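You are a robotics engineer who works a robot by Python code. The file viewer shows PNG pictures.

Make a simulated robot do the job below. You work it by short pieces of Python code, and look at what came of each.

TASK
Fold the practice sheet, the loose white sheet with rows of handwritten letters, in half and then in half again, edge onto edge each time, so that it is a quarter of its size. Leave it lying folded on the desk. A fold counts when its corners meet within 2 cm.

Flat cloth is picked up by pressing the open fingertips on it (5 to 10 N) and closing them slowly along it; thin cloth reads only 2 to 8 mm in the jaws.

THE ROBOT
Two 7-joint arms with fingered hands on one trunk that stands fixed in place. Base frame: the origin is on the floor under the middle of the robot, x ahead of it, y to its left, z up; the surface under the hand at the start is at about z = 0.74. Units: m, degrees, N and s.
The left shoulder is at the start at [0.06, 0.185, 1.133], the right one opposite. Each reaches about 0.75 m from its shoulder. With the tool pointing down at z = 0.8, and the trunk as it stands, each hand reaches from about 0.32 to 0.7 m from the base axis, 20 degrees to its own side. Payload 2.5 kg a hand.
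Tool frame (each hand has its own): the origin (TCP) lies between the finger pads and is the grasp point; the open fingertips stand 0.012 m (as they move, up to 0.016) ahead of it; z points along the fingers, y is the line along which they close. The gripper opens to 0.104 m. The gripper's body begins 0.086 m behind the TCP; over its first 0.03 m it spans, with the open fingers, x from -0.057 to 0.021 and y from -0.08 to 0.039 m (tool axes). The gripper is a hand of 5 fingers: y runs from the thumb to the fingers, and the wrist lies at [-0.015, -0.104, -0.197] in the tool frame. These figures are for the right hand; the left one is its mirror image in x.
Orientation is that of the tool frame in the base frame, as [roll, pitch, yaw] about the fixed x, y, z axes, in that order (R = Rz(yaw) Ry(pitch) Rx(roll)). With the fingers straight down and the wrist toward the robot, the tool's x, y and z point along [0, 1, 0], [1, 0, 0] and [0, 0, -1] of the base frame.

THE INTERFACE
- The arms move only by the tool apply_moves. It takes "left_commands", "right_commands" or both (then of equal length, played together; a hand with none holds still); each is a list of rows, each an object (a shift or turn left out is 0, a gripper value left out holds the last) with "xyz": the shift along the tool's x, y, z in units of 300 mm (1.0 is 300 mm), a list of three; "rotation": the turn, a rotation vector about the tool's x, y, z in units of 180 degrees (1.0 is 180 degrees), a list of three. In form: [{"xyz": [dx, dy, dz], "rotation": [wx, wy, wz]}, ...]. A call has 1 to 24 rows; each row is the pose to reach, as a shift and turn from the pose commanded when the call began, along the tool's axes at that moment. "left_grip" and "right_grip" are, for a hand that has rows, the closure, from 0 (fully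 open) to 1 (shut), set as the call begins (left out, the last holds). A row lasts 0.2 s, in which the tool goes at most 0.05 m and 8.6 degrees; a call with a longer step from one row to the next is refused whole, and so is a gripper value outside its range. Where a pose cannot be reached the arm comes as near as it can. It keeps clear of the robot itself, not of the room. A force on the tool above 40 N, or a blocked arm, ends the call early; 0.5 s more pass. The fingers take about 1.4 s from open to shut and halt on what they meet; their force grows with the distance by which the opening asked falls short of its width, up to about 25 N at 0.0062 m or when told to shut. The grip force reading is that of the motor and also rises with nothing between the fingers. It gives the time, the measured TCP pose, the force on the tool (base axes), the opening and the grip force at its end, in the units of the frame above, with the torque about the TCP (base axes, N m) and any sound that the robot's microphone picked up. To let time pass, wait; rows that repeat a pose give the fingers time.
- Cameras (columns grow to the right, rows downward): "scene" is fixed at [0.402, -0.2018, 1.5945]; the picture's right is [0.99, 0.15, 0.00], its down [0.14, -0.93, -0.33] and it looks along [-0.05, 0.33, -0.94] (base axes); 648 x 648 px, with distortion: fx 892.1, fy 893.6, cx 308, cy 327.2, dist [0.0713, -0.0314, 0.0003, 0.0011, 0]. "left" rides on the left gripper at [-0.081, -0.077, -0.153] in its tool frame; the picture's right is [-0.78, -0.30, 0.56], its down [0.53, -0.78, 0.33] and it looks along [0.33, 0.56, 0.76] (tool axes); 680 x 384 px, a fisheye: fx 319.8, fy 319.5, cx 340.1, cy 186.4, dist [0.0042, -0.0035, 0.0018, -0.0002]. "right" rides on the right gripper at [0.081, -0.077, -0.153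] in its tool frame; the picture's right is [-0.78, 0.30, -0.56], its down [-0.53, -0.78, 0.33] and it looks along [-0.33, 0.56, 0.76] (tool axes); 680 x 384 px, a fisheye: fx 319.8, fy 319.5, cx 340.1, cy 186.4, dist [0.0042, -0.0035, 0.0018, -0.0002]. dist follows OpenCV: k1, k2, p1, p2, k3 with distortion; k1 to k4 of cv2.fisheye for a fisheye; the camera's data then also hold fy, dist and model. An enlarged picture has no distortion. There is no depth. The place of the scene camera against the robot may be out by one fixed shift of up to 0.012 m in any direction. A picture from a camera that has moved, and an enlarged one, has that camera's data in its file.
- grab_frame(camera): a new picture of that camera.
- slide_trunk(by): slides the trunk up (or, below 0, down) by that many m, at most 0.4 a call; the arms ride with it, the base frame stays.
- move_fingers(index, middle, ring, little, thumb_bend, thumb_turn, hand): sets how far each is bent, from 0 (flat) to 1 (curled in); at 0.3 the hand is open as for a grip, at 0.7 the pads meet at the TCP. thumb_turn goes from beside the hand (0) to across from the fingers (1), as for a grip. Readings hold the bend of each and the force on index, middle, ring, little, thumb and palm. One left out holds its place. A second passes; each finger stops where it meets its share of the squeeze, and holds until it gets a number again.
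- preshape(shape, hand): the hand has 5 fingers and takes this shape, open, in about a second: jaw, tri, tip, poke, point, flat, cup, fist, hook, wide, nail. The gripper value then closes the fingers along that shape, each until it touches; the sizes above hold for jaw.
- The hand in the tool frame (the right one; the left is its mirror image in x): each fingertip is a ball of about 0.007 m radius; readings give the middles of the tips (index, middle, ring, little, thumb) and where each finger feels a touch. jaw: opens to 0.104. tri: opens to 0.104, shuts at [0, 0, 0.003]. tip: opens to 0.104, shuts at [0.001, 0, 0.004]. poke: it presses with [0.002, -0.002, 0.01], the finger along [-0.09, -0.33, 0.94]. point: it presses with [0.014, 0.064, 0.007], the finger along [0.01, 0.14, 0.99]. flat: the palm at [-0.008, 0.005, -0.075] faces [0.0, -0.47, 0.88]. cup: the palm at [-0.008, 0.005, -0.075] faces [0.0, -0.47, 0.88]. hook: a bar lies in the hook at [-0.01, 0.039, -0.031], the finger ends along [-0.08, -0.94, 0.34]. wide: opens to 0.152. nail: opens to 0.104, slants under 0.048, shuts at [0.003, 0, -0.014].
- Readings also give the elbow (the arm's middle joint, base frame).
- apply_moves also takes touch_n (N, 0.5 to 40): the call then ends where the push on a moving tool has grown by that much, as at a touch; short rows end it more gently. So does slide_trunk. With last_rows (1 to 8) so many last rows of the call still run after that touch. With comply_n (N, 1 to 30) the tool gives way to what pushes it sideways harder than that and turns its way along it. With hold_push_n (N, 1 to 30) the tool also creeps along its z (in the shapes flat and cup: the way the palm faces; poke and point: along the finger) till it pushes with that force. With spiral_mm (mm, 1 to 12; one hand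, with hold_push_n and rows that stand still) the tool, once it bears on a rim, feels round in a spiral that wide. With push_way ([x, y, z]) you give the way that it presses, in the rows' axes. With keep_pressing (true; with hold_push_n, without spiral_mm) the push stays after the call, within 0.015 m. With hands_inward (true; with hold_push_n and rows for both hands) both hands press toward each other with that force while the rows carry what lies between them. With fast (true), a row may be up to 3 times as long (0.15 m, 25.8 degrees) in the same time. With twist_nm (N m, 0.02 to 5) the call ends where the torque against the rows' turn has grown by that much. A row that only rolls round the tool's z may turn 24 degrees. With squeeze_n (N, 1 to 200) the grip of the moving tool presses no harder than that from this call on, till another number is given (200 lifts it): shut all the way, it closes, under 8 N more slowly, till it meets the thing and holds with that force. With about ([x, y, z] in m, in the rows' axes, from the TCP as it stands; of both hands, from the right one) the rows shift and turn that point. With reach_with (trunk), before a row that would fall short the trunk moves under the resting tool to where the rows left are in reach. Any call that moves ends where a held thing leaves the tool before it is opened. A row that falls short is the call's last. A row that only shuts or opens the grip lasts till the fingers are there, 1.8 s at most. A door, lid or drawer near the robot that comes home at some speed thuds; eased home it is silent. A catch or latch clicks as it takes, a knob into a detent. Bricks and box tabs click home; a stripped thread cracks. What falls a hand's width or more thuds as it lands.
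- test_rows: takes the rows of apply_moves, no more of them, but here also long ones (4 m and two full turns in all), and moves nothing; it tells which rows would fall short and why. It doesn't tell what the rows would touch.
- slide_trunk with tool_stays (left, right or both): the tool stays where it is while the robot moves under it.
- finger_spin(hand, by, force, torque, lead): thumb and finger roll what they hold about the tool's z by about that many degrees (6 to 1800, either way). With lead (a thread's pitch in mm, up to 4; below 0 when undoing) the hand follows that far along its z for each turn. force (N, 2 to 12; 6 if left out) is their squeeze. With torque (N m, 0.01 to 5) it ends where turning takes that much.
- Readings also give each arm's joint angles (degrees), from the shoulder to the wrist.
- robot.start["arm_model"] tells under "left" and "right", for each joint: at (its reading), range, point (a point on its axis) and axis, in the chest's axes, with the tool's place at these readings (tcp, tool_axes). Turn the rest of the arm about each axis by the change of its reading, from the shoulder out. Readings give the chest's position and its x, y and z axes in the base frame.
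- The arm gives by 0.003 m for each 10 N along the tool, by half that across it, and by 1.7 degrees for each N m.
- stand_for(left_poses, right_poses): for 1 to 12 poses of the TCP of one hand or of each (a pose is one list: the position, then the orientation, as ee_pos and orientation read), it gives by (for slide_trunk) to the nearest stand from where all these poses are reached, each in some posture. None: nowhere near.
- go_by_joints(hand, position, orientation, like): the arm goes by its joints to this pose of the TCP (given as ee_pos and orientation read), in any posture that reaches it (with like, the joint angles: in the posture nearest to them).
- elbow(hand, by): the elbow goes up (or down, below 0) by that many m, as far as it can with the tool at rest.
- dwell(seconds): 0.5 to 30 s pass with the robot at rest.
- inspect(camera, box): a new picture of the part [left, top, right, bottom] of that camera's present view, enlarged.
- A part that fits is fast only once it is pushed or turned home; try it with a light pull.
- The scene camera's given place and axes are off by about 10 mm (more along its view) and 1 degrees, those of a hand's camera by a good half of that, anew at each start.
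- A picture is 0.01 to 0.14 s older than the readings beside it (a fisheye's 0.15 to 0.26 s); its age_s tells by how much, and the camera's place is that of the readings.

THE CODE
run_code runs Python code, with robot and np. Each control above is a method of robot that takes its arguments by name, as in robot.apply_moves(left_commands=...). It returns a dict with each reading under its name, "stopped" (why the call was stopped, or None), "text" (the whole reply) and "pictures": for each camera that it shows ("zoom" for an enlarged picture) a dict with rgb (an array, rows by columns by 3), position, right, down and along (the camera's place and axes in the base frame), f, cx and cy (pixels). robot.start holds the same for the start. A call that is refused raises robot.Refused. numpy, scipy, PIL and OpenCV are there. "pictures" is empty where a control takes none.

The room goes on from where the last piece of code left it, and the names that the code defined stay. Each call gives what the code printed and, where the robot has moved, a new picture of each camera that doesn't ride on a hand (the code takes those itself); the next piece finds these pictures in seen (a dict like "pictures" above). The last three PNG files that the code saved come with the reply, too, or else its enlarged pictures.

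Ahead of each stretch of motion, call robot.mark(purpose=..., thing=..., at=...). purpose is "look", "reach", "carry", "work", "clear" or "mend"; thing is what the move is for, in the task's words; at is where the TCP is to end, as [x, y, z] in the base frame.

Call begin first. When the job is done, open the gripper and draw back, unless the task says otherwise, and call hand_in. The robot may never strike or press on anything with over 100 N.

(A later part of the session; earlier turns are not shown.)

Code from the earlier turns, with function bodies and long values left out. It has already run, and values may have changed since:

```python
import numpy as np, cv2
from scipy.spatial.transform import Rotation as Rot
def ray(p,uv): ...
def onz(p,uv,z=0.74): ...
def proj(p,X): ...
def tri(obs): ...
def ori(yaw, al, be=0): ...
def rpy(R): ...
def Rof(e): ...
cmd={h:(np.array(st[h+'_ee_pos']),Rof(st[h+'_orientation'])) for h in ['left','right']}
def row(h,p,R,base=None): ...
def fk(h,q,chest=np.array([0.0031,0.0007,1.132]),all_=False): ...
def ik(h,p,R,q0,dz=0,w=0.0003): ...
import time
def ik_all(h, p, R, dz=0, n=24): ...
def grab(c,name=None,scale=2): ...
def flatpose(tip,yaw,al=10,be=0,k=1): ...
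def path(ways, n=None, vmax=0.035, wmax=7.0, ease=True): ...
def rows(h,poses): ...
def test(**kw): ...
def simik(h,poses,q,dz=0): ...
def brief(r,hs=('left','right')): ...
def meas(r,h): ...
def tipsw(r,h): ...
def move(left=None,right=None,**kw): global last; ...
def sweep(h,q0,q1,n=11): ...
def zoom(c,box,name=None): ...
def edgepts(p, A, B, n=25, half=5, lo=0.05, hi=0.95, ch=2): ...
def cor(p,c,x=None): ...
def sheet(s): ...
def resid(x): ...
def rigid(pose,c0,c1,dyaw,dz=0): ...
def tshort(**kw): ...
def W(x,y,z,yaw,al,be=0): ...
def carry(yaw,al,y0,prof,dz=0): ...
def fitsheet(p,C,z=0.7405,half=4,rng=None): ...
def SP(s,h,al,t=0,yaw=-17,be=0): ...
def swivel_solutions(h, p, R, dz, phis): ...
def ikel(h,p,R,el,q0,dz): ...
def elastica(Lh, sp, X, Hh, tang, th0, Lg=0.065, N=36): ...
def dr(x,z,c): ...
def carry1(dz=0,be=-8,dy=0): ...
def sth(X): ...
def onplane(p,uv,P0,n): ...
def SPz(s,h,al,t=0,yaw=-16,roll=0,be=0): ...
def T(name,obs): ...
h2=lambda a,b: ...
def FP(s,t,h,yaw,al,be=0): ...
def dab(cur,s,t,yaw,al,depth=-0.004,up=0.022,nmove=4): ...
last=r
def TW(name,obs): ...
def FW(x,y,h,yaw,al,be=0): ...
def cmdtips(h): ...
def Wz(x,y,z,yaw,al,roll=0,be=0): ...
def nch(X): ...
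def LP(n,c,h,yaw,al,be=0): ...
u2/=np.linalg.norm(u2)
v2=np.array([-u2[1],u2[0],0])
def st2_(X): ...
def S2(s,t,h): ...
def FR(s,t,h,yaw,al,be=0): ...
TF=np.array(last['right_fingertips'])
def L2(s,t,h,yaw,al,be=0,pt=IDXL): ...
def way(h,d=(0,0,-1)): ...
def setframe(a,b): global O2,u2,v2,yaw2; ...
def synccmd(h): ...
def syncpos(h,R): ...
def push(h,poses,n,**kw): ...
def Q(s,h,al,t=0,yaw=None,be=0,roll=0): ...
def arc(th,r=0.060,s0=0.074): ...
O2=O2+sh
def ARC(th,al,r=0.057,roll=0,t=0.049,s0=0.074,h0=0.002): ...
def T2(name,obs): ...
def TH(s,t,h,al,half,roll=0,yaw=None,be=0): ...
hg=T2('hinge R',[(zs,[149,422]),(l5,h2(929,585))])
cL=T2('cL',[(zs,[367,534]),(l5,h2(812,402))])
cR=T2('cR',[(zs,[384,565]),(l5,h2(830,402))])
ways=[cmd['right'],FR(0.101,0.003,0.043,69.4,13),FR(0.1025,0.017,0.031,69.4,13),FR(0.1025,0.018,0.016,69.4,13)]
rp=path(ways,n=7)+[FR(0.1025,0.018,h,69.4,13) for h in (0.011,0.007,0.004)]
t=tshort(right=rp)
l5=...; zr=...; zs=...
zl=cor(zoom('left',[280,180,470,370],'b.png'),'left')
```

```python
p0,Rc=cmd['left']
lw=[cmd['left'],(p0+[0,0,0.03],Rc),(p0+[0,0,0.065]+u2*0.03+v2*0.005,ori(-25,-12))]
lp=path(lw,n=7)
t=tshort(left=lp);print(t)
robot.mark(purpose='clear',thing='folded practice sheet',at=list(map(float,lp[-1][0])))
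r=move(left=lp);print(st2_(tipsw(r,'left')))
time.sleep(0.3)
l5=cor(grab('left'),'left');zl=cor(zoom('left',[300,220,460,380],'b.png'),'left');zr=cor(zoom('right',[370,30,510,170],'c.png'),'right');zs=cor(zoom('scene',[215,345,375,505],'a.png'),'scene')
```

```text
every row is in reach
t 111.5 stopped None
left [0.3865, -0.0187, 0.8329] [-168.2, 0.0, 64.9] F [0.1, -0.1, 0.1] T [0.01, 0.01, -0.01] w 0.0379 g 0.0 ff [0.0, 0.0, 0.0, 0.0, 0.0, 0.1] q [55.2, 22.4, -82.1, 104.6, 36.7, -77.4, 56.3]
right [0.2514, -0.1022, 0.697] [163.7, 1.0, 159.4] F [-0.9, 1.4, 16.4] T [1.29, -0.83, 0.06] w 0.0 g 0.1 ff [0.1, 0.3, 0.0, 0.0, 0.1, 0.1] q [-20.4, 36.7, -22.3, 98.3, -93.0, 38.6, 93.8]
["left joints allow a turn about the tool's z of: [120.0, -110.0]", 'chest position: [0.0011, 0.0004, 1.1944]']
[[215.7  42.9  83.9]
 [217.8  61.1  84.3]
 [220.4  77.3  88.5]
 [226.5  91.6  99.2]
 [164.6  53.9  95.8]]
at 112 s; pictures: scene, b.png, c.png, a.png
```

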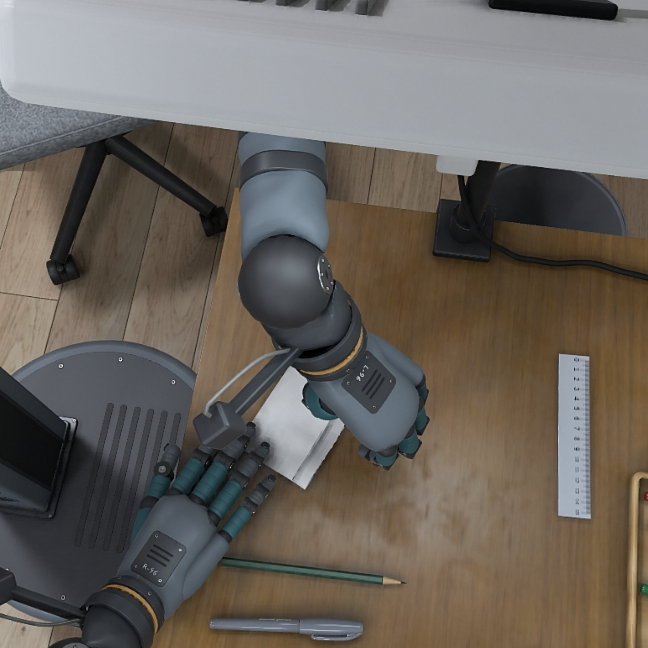

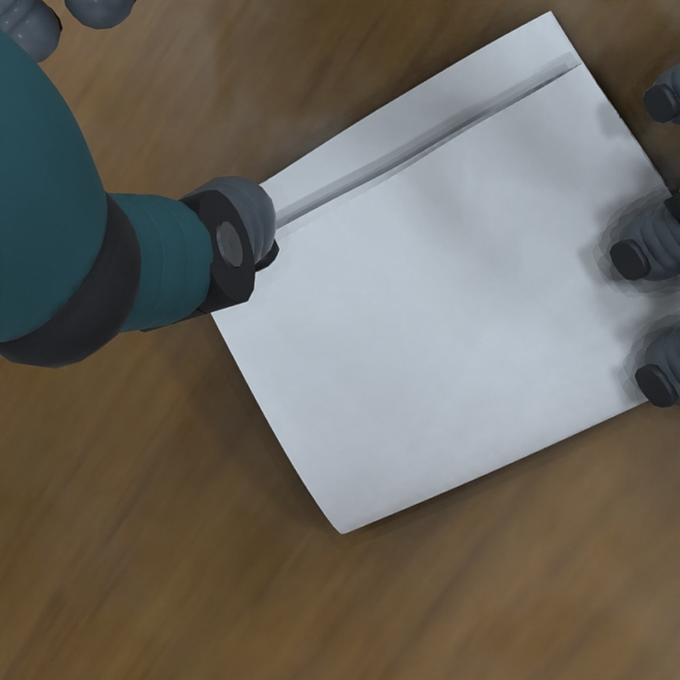

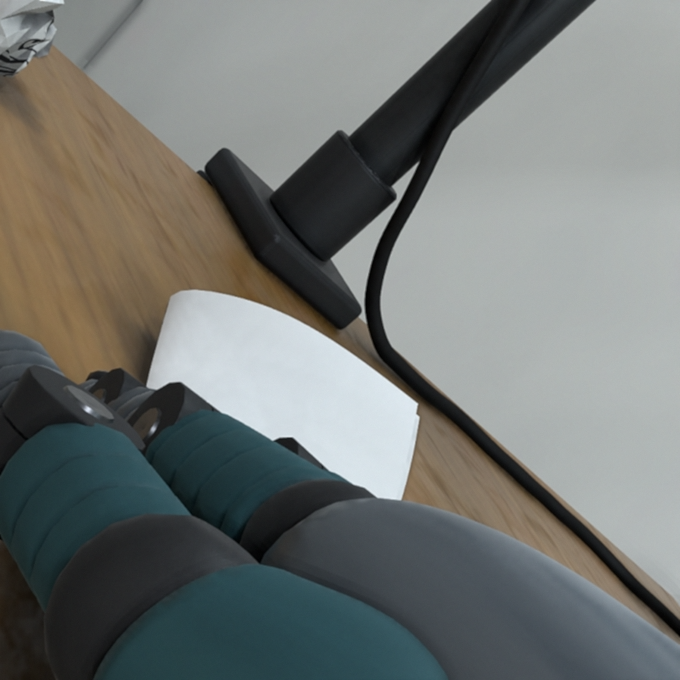

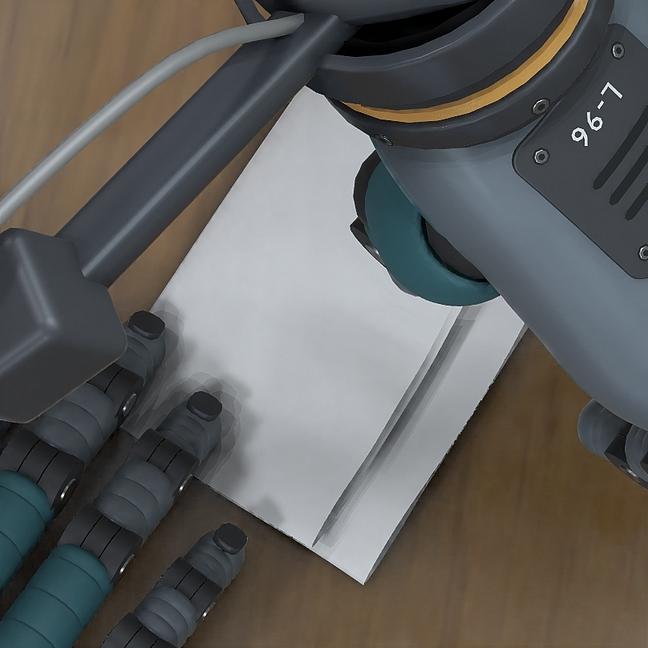

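```python
p=grab('scene','sc.png'); p=grab('right','rr.png'); p=grab('left','ll.png')
```

```text
at 112 s; pictures: sc.png, rr.png, ll.png
```

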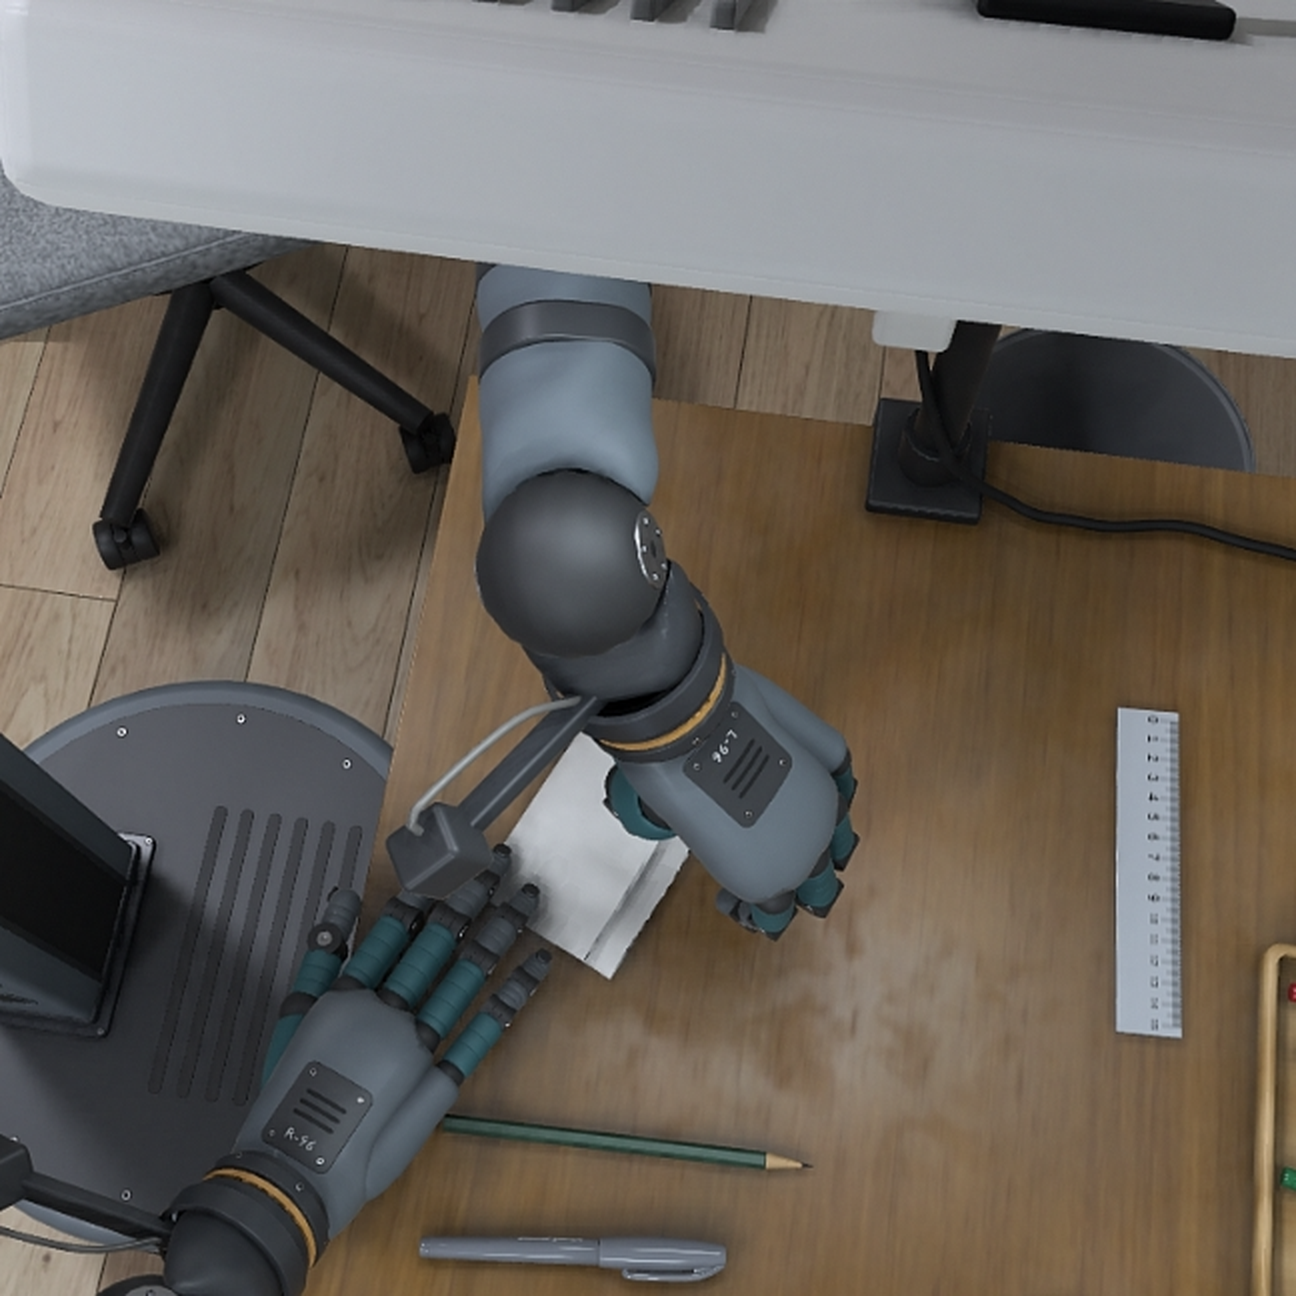

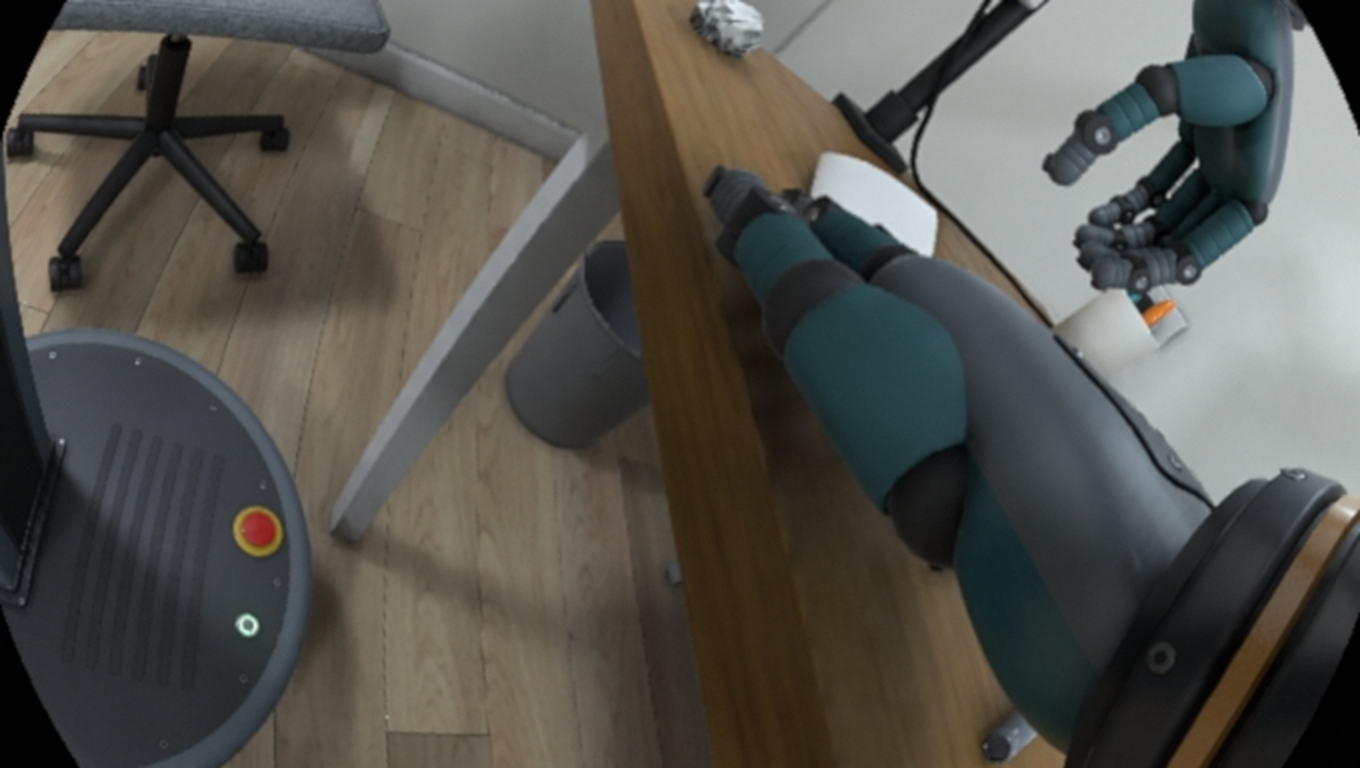

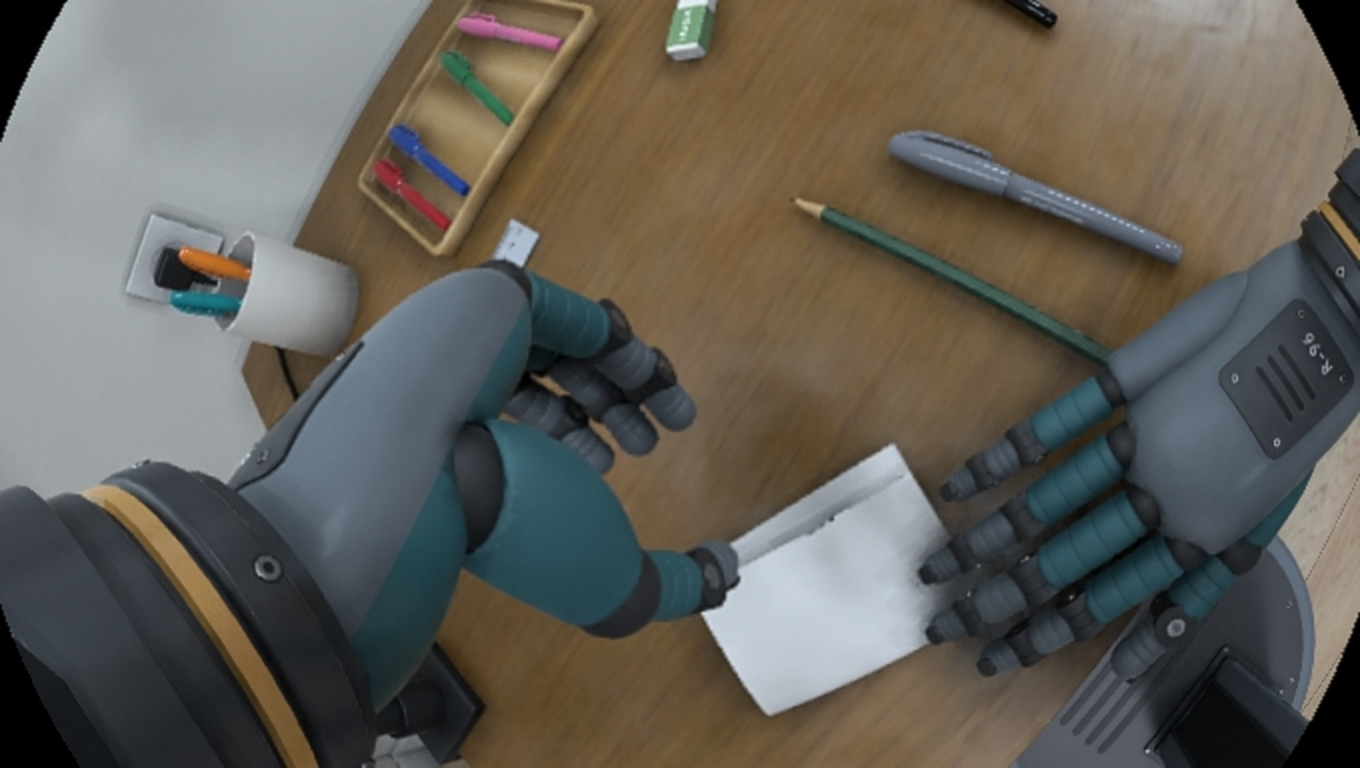

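```python
print(st2_(cmdtips('right'))); print(st2_(tipsw(last,'right')))
syncpos('right',cmd['right'][1])
print(cmd['right'][0], FR(0.104,0.021,0.0,69.4,13)[0])
w1=FR(0.104,0.021,0.018,69.4,13); w2=FR(0.080,0.017,0.034,69.4,13,0)
pr=path([cmd['right'],w1,w2],n=5)
print(tshort(right=pr))
for p_ in pr: print(np.round(p_[0],4))
```

```text
[[ 80.1   7.8  -6.2]
 [102.8  18.5  -9.2]
 [124.7   8.5  -7.2]
 [146.8 -16.3   0.8]
 [ 51.7 -36.    5.8]]
[[ 81.3  12.5   8.9]
 [103.5  23.4   7.4]
 [125.8  13.3   8.3]
 [148.1 -12.4  15.6]
 [ 53.  -32.4  17.9]]
[ 0.2469 -0.1083  0.6867] [ 0.2489 -0.1059  0.6951]
every row is in reach
[ 0.2484 -0.1077  0.6975]
[ 0.2489 -0.1065  0.709 ]
[ 0.2467 -0.1049  0.7184]
[ 0.2365 -0.103   0.7253]
[ 0.2251 -0.1012  0.7291]
at 112 s; pictures: scene
```

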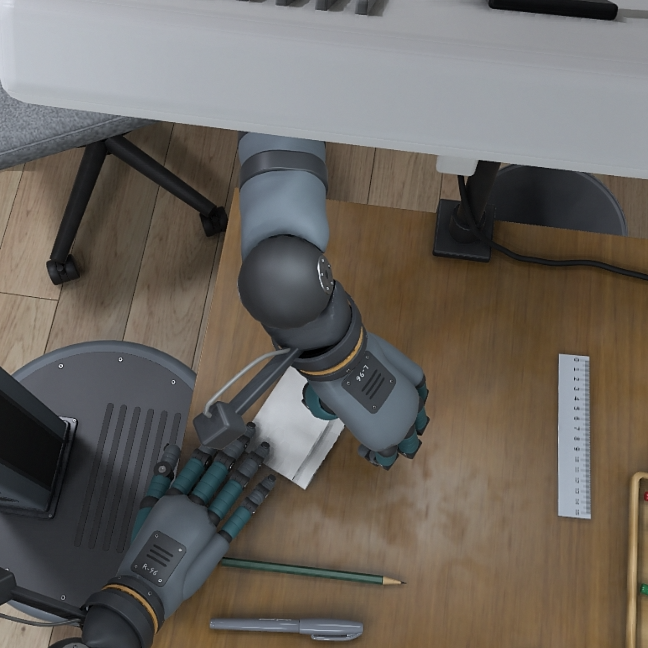

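```python
w1=FR(0.1035,0.021,0.022,69.4,13); w2=FR(0.078,0.017,0.038,69.4,13,0)
pr=path([cmd['right'],w1,w2],n=6)
robot.mark(purpose='mend',thing='practice sheet',at=list(map(float,w2[0])))
r=move(right=pr)
print(st2_(tipsw(r,'right')))
import time; time.sleep(0.4)
l6=grab('left','ll.png'); r6=grab('right','rr.png')
zl=zoom('left',[330,200,510,380],'zl.png'); zr=zoom('right',[380,50,520,190],'zr.png'); zs=zoom('scene',[215,350,365,500],'zs.png')
```

```text
t 113.4 stopped None
left [0.3864, -0.0185, 0.8327] [-168.1, 0.0, 65.0] F [-0.7, -0.6, 0.4] T [0.03, 0.01, 0.0] w 0.0379 g 0.1 ff [0.0, 0.0, 0.0, 0.0, 0.1, 0.0] q [55.1, 22.6, -82.2, 105.1, 36.5, -77.6, 56.6]
right [0.2222, -0.1021, 0.7342] [167.1, 0.2, 159.4] F [0.3, 0.2, 0.7] T [0.03, -0.02, 0.0] w 0.0 g 0.0 ff [0.0, 0.0, 0.1, 0.0, 0.1, 0.0] q [-27.8, 42.7, -20.9, 113.6, -106.6, 37.1, 112.0]
["right joints allow a turn about the tool's z of: [60.0, -250.0]", 'chest position: [0.0029, -0.0014, 1.1944]']
[[ 54.7   5.2  41.1]
 [ 78.2  13.9  34.5]
 [ 99.1   5.   40.9]
 [121.5 -19.3  48.3]
 [ 26.5 -39.   53.1]]
at 113 s; pictures: scene, zl.png, zr.png, zs.png
```

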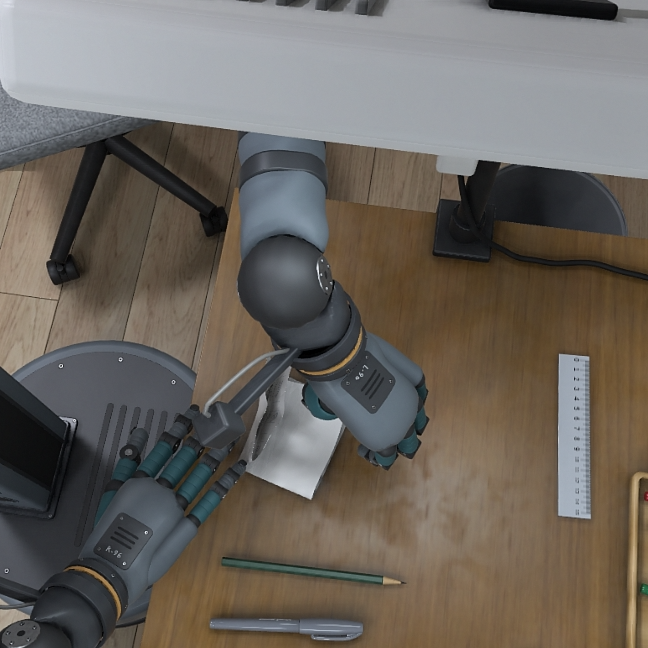

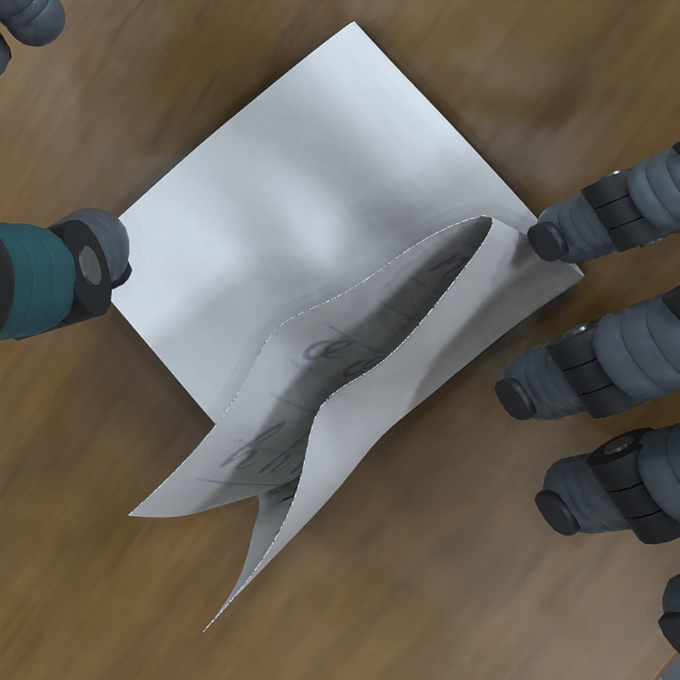

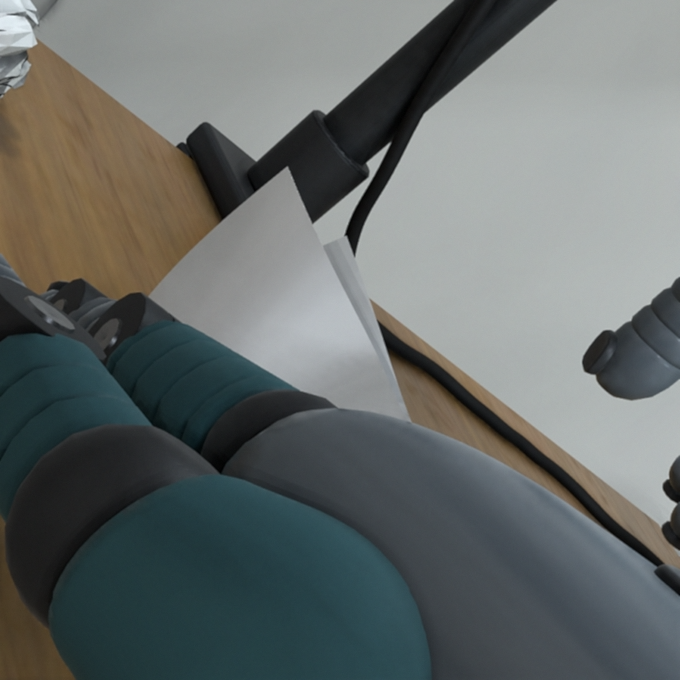

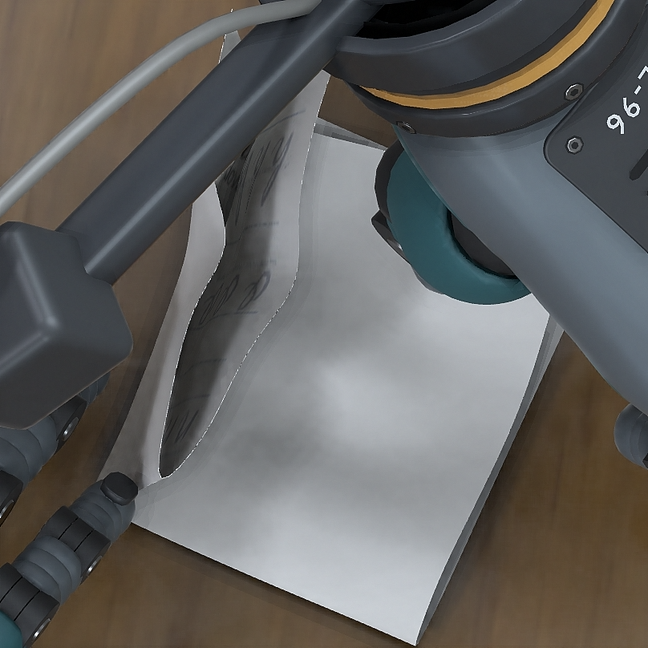

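```python
zl_,zr_,zs_=cor(zl,'left'),cor(zr,'right'),cor(zs,'scene')
T2('low far right',[(zl_,(354,22)),(zs_,(415,645))])
print(st2_(onz(zl_,(354,22),O2[2]+0.004)),st2_(onz(zs_,(415,645),O2[2]+0.004)))
T2('top right',[(zl_,(487,216)),(zs_,(162,476))])
print('hinge right',st2_(onz(zl_,(584,275),O2[2]+0.003)),st2_(onz(zs_,(132,522),O2[2]+0.003)))
T2('outer left',[(zl_,(204,632)),(zr_,(289,167)),(zs_,(232,10))])
T2('inner left',[(zl_,(129,516)),(zr_,(345,237))])
print('left edge',st2_(onz(zl_,(212,424),O2[2]+0.004)),st2_(onz(zl_,(113,305),O2[2]+0.004)),st2_(onz(zs_,(314,133),O2[2]+0.004)),st2_(onz(zs_,(385,150),O2[2]+0.004)))
print('far edge',st2_(onz(zl_,(120,215),O2[2]+0.004)),st2_(onz(zs_,(548,318),O2[2]+0.004)),st2_(onz(zs_,(563,332),O2[2]+0.000)))
```

```text
low far right [189.7  -6.8   6.7] [0.9 0.9]
[[190.1  -7.5   4. ]] [[189.6  -5.5   4. ]]
top right [133.2 -10.6  71.9] [0.4 0.4]
hinge right [[109.7 -14.8   3. ]] [[120.8 -12.6   3. ]]
outer left [93.5 84.8 68.9] [0.8 0.4 0.6]
inner left [117.2  89.4  66.3] [0.5 0.5]
left edge [[121.3  89.    4. ]] [[161.7  98.6   4. ]] [[111.1  85.8   4. ]] [[127.5  90.2   4. ]]
far edge [[182.3  82.3   4. ]] [[179.6  73.7   4. ]] [[183.7  73.5   0. ]]
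at 113 s; pictures: none, as the robot has not moved
```

```python
def newframe(C,yaw):
    global O2,u2,v2,yaw2
    yaw2=yaw;a=np.radians(yaw);u2=np.array([np.cos(a),np.sin(a),0]);v2=np.array([-np.sin(a),np.cos(a),0])
    O2=np.array([C[0],C[1],0.7392])-0.18*u2
C=S2(0.1897,-0.0068,0);newframe(C,yaw2+5.2);print(O2,yaw2)
def LF(s,t,h,al,be=-6,yaw=None,pt=np.array([-0.0071,0.0266,0.0045])):
    R=ori(yaw2 if yaw is None else yaw,al,be);return S2(s,t,h)-R@pt,R
robot.mark(purpose='mend',thing='practice sheet',at=list(map(float,LF(0.189,0.009,0.04,-18)[0])))
r=robot.move_fingers(thumb_bend=0.08,hand='left');last=r;brief(r)
print(r['left_bend'],r['left_fingertips']);print(st2_(tipsw(r,'left')));print(st2_(tipsw(r,'right')))
TL=np.array(r['left_fingertips'])
for h_ in (0.04,0.007):
    P,R=LF(0.189,0.009,h_,-18);print(st2_(P+TL@R.T))
```

```text
[ 0.1909 -0.0255  0.7392] -15.36867949911641
t 114.8 stopped None
left [0.3864, -0.0186, 0.8326] [-168.1, 0.0, 65.0] F [-0.6, 0.7, -1.1] T [-0.03, 0.01, 0.0] w 0.0771 g 0.0 ff [0.0, 0.0, 0.0, 0.0, 0.0, 0.0] q [55.1, 22.5, -82.2, 105.1, 36.4, -77.6, 56.6]
right [0.2224, -0.1016, 0.7342] [167.0, 0.2, 159.4] F [-0.4, 0.2, 0.0] T [0.0, 0.0, 0.0] w 0.0 g 0.0 ff [0.0, 0.0, 0.1, 0.0, 0.0, 0.1] q [-27.7, 42.6, -21.0, 113.5, -106.5, 37.1, 112.0]
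['chest position: [0.003, -0.0013, 1.1944]']
[0.55, 0.55, 0.55, 0.54, 0.29, 1.0] [[-0.0071, 0.0266, 0.0045], [0.0112, 0.0272, 0.0039], [0.0276, 0.0276, -0.0005], [0.0423, 0.0303, -0.0119], [0.0064, -0.0644, -0.001]]
[[210.2  47.3  83.5]
 [214.   65.2  84. ]
 [218.   81.1  88.2]
 [225.4  94.8  98.8]
 [125.8  75.3 107.7]]
[[ 46.6  24.7  41.3]
 [ 69.7  27.3  28.6]
 [ 90.8  20.4  41.1]
 [111.   -5.8  48.5]
 [ 14.6 -16.8  53.2]]
[[189.    9.   40. ]
 [189.8  27.2  38.5]
 [191.5  44.   40.8]
 [197.6  59.6  49.2]
 [104.2  25.9  71.8]]
[[189.    9.    7. ]
 [189.8  27.2   5.5]
 [191.5  44.    7.8]
 [197.6  59.6  16.2]
 [104.2  25.9  38.8]]
at 115 s; pictures: scene
```

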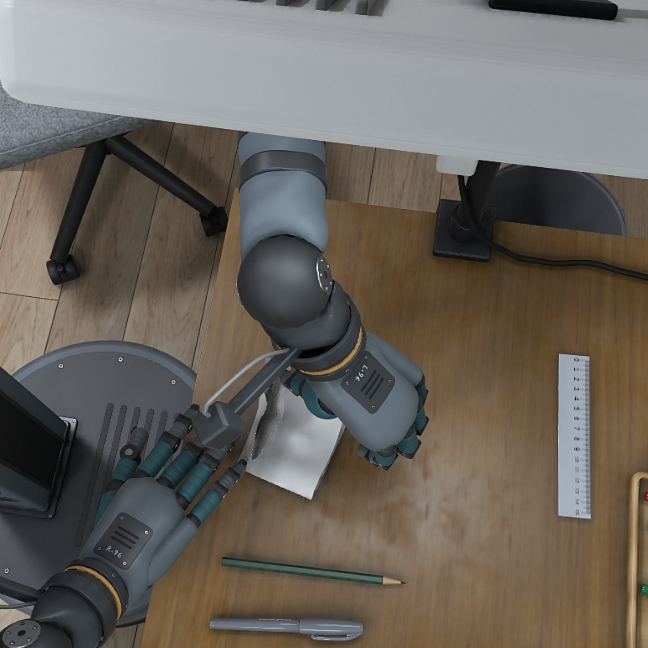

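```python
print(r['right_bend'],r['right_fingertips'])
for h in ('left','right'):
    X=cmdtips(h);print(h,st2_(X));print(np.round((X-cmd[h][0])@cmd[h][1],4))
l7=grab('left','ll.png');r7=grab('right','rr.png')
```

```text
[0.0, 0.03, 0.01, 0.01, 0.7, 0.0] [[0.0119, 0.0971, -0.0251], [-0.0108, 0.0989, -0.0116], [-0.0325, 0.0968, -0.0248], [-0.055, 0.0748, -0.0374], [0.04, 0.0567, -0.0468]]
left [[210.6  49.1  84.8]
 [213.1  66.3  84.8]
 [216.9  82.9  88.8]
 [224.8  95.5  99.8]
 [125.6  75.5 107.8]]
[[-0.0062  0.0264  0.003 ]
 [ 0.0113  0.026   0.0031]
 [ 0.0282  0.026  -0.001 ]
 [ 0.0419  0.0294 -0.013 ]
 [ 0.0056 -0.0647 -0.0012]]
right [[ 46.9  25.8  39.8]
 [ 70.2  28.1  27.8]
 [ 91.7  21.6  38.8]
 [111.2  -4.2  46.8]
 [ 14.6 -15.2  51.8]]
[[ 0.0123  0.0969 -0.0247]
 [-0.0107  0.0985 -0.0121]
 [-0.0327  0.0965 -0.0238]
 [-0.0545  0.0751 -0.037 ]
 [ 0.0407  0.057  -0.0463]]
at 115 s; pictures: scene, ll.png, rr.png
```

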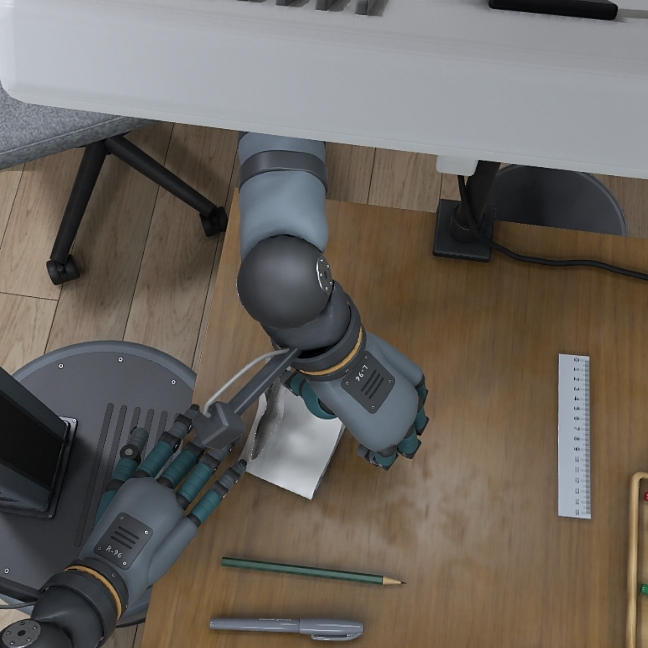

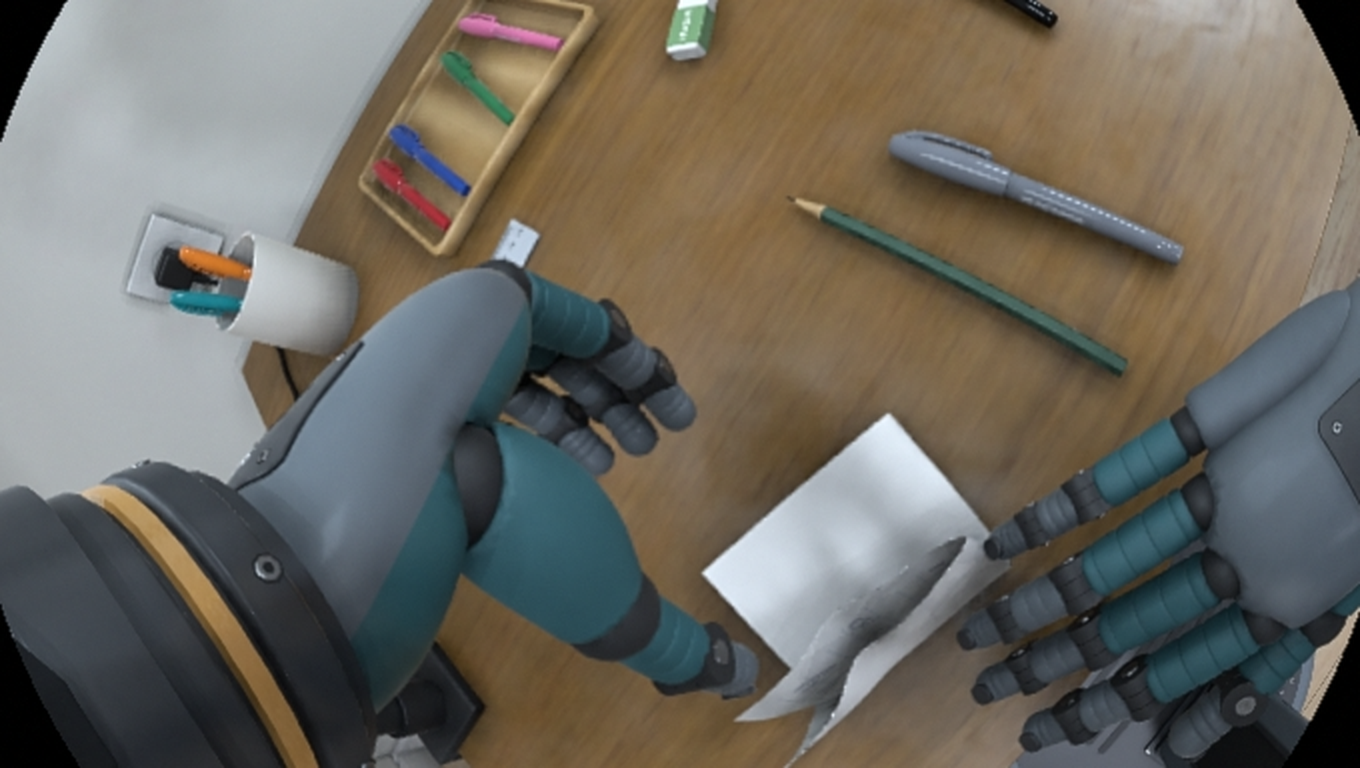

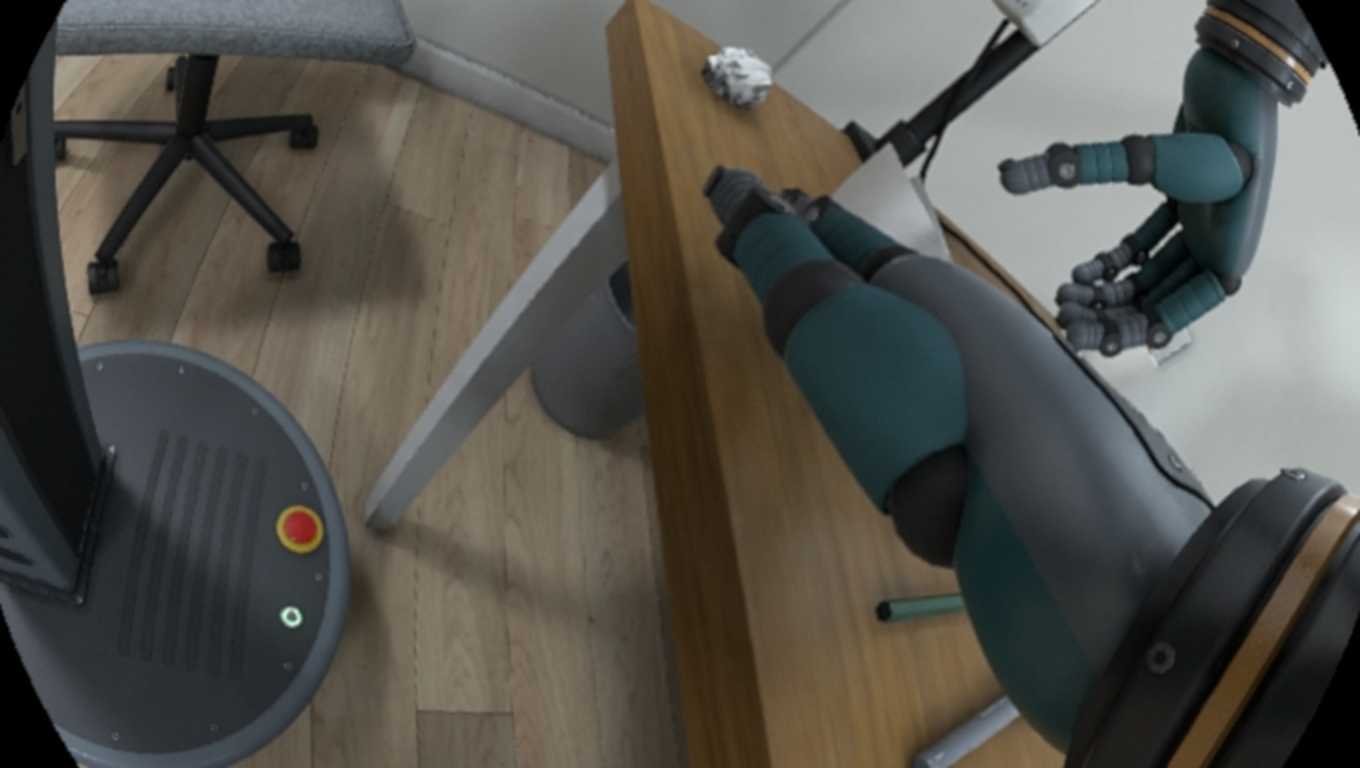

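```python
w1=FR(0.068,0.012,0.038,69.4,13); w2=FR(0.084,-0.024,0.036,69.4,13)
print(st2_(cmd['right'][0]+cmd['right'][1]@TF[1]))
pr=path([cmd['right'],w1,w2],n=7)
PT=np.array([-0.0065,0.037,0.004]); TLx=TL.copy(); TLx[:4,1]+=0.0104
e=LF(0.189,0.007,0.056,-16,-2.5,pt=PT)
pl=path([cmd['left'],e],n=7)
print(tshort(left=pl,right=pr))
for P,R in pl[1::2]+[pl[-1]]: print(st2_(P+TLx@R.T)[[0,4]].tolist())
print(robot.stand_for(left_poses=[list(map(float,np.r_[p_[0],Rot.from_matrix(p_[1]).as_euler('xyz',degrees=True)])) for p_ in (e,LF(0.1865,0.007,0.007,-16,-2.5,pt=PT),LF(0.1865,0.007,0.007,-3,-2.5,pt=PT))])['text'][:200])
```

```text
[[70.9 33.8 38. ]]
every row is in reach
[[212.4, 36.2, 74.6], [117.3, 62.1, 102.5]]
[[202.1, 23.1, 66.2], [106.5, 44.2, 96.2]]
[[192.5, 11.0, 58.5], [96.6, 27.6, 90.4]]
[[188.9, 6.4, 55.5], [92.9, 21.3, 88.2]]
by: 0.0
at 115 s; pictures: scene
```

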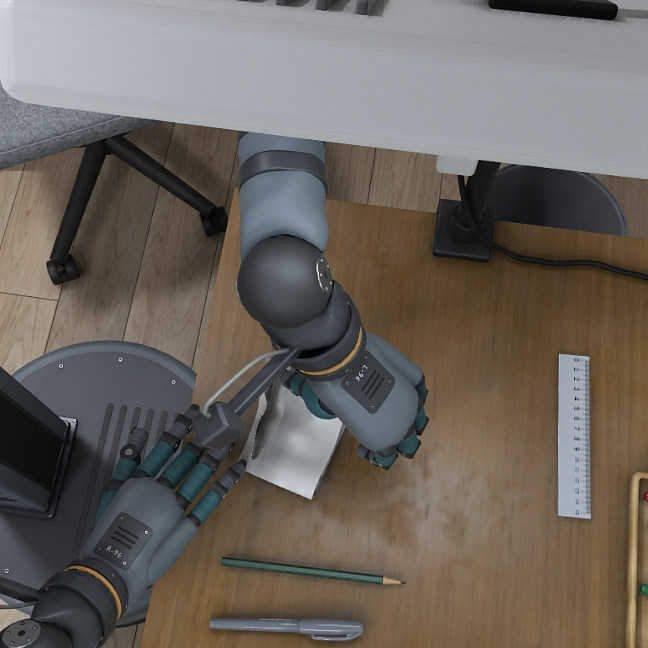

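```python
l7c,r7c=cor(l7,'left'),cor(r7,'right')
Pm,Rm=meas(last,'left')
TJ=[]
for n_,a,b in (('tip',(738,672),(1017,177)),('IP',(705,660),(1065,165)),('MCP',(622,632),(1137,158)),('CMC',(480,490),(1240,160))):
    X,e_=tri([(l7c,h2(*a)),(r7c,h2(*b))]);TJ.append((X-Pm)@Rm);print(n_,np.round(TJ[-1]*1000,1),np.round(np.array(e_)*1000,1))
TJ=np.array(TJ)
for al in (-16,-8,0):
    P,R=LF(0.1865,0.007,0.007,al,-2.5,pt=PT);print(al,st2_(P+TJ@R.T).tolist())
for uv in [(487,216),(455,280),(420,320),(380,362),(320,405)]: print('outer',st2_(onz(zl_,uv,O2[2]+0.071)))
for uv in [(440,235),(360,285),(280,328)]: print('inner',st2_(onz(zl_,uv,O2[2]+0.070)))
```

```text
tip [  3.9 -59.1   1.4] [1.2 1.2]
IP [ -0.1 -56.  -20.4] [1.2 1.2]
MCP [ -2.6 -47.6 -52.3] [0.8 0.8]
CMC [-14.9 -30.7 -97. ] [0.4 0.4]
-16 [[94.9, 18.6, 35.5], [103.8, 15.6, 55.8], [120.7, 14.2, 84.2], [149.3, 3.7, 123.0]]
-8 [[91.7, 18.1, 22.5], [97.8, 15.0, 43.8], [110.6, 13.8, 74.3], [133.5, 3.4, 116.7]]
0 [[90.4, 17.5, 9.2], [93.5, 14.5, 31.1], [101.9, 13.3, 63.1], [118.8, 3.0, 108.3]]
outer [[123.2   1.   71. ]]
outer [[117.6  13.4  71. ]]
outer [[115.6  23.4  71. ]]
outer [[113.7  34.8  71. ]]
outer [[113.6  49.8  71. ]]
inner [[125.3  10.2  70. ]]
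inner [[126.5  28.7  70. ]]
inner [[128.9  47.5  70. ]]
at 115 s; pictures: none, as the robot has not moved
```

```python
e=LF(0.189,0.007,0.055,-12,-2.5,pt=PT)
robot.mark(purpose='mend',thing='practice sheet',at=list(map(float,e[0])))
r=robot.move_fingers(index=0.47,middle=0.47,ring=0.47,little=0.47,hand='left');last=r
print(r['left_bend'],r['left_fingertips'],r['right_bend'],r['right_fingertips'][1])
TL=np.array(r['left_fingertips'])
pl=path([cmd['left'],LF(0.197,0.020,0.070,-13,-2,yaw=yaw2-3,pt=PT),e],n=7)
for P,R in pl: print(st2_(P+TL@R.T)[[0,4]].tolist())
if abs(TL[0,1]-0.037)<0.008:
    r=move(left=pl,right=pr)
    print(st2_(tipsw(r,'left')));print(st2_(tipsw(r,'right')))
    time.sleep(0.4)
    l6=grab('left','ll.png'); r6=grab('right','rr.png')
```

```text
[0.47, 0.47, 0.47, 0.48, 0.0, 1.0] [[-0.0058, 0.0363, 0.0042], [0.0109, 0.0367, 0.0042], [0.0272, 0.0374, -0.0004], [0.0425, 0.0395, -0.0125], [0.0065, -0.0745, -0.0059]] [0.0, 0.01, 0.01, 0.01, 0.7, 0.0] [-0.0106, 0.1026, -0.0149]
[[214.9, 42.6, 80.8], [111.7, 70.5, 114.1]]
[[209.1, 36.3, 78.8], [105.4, 61.7, 112.6]]
[[203.2, 29.5, 75.4], [99.0, 52.2, 109.7]]
[[197.9, 22.9, 71.3], [93.2, 42.7, 105.7]]
[[193.6, 16.7, 66.6], [88.3, 34.2, 100.5]]
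[[190.4, 11.6, 60.6], [84.6, 27.0, 93.6]]
[[188.3, 7.7, 54.9], [82.0, 21.4, 87.3]]
t 118.0 stopped None
left [0.3412, -0.0537, 0.8051] [-168.5, 2.6, 74.7] F [0.3, -0.8, -0.3] T [-0.02, -0.03, 0.03] w 0.0962 g 0.0 ff [0.1, 0.0, 0.0, 0.0, 0.0, 0.0] q [48.3, 16.5, -85.8, 106.3, 25.7, -82.8, 73.4]
right [0.2208, -0.1606, 0.7303] [167.0, 0.1, 159.4] F [0.3, -0.3, 0.1] T [0.01, 0.01, 0.0] w 0.0 g 0.1 ff [0.0, 0.0, 0.0, 0.0, 0.0, 0.0] q [-32.6, 49.1, -13.3, 108.8, -87.1, 38.0, 95.6]
["left joints allow a turn about the tool's z of: [140.0, -90.0]", "right joints allow a turn about the tool's z of: [80.0, -230.0]", 'chest position: [0.0024, -0.0008, 1.1933]']
[[187.1   6.4  54.8]
 [187.5  23.   54. ]
 [189.1  39.5  57.6]
 [193.9  55.8  67.8]
 [ 81.4  20.5  85. ]]
[[ 60.8 -32.7  37.4]
 [ 83.9 -27.1  28.7]
 [105.  -36.9  37.1]
 [125.2 -63.2  44.5]
 [ 28.8 -74.2  49.4]]
at 118 s; pictures: scene, ll.png, rr.png
```

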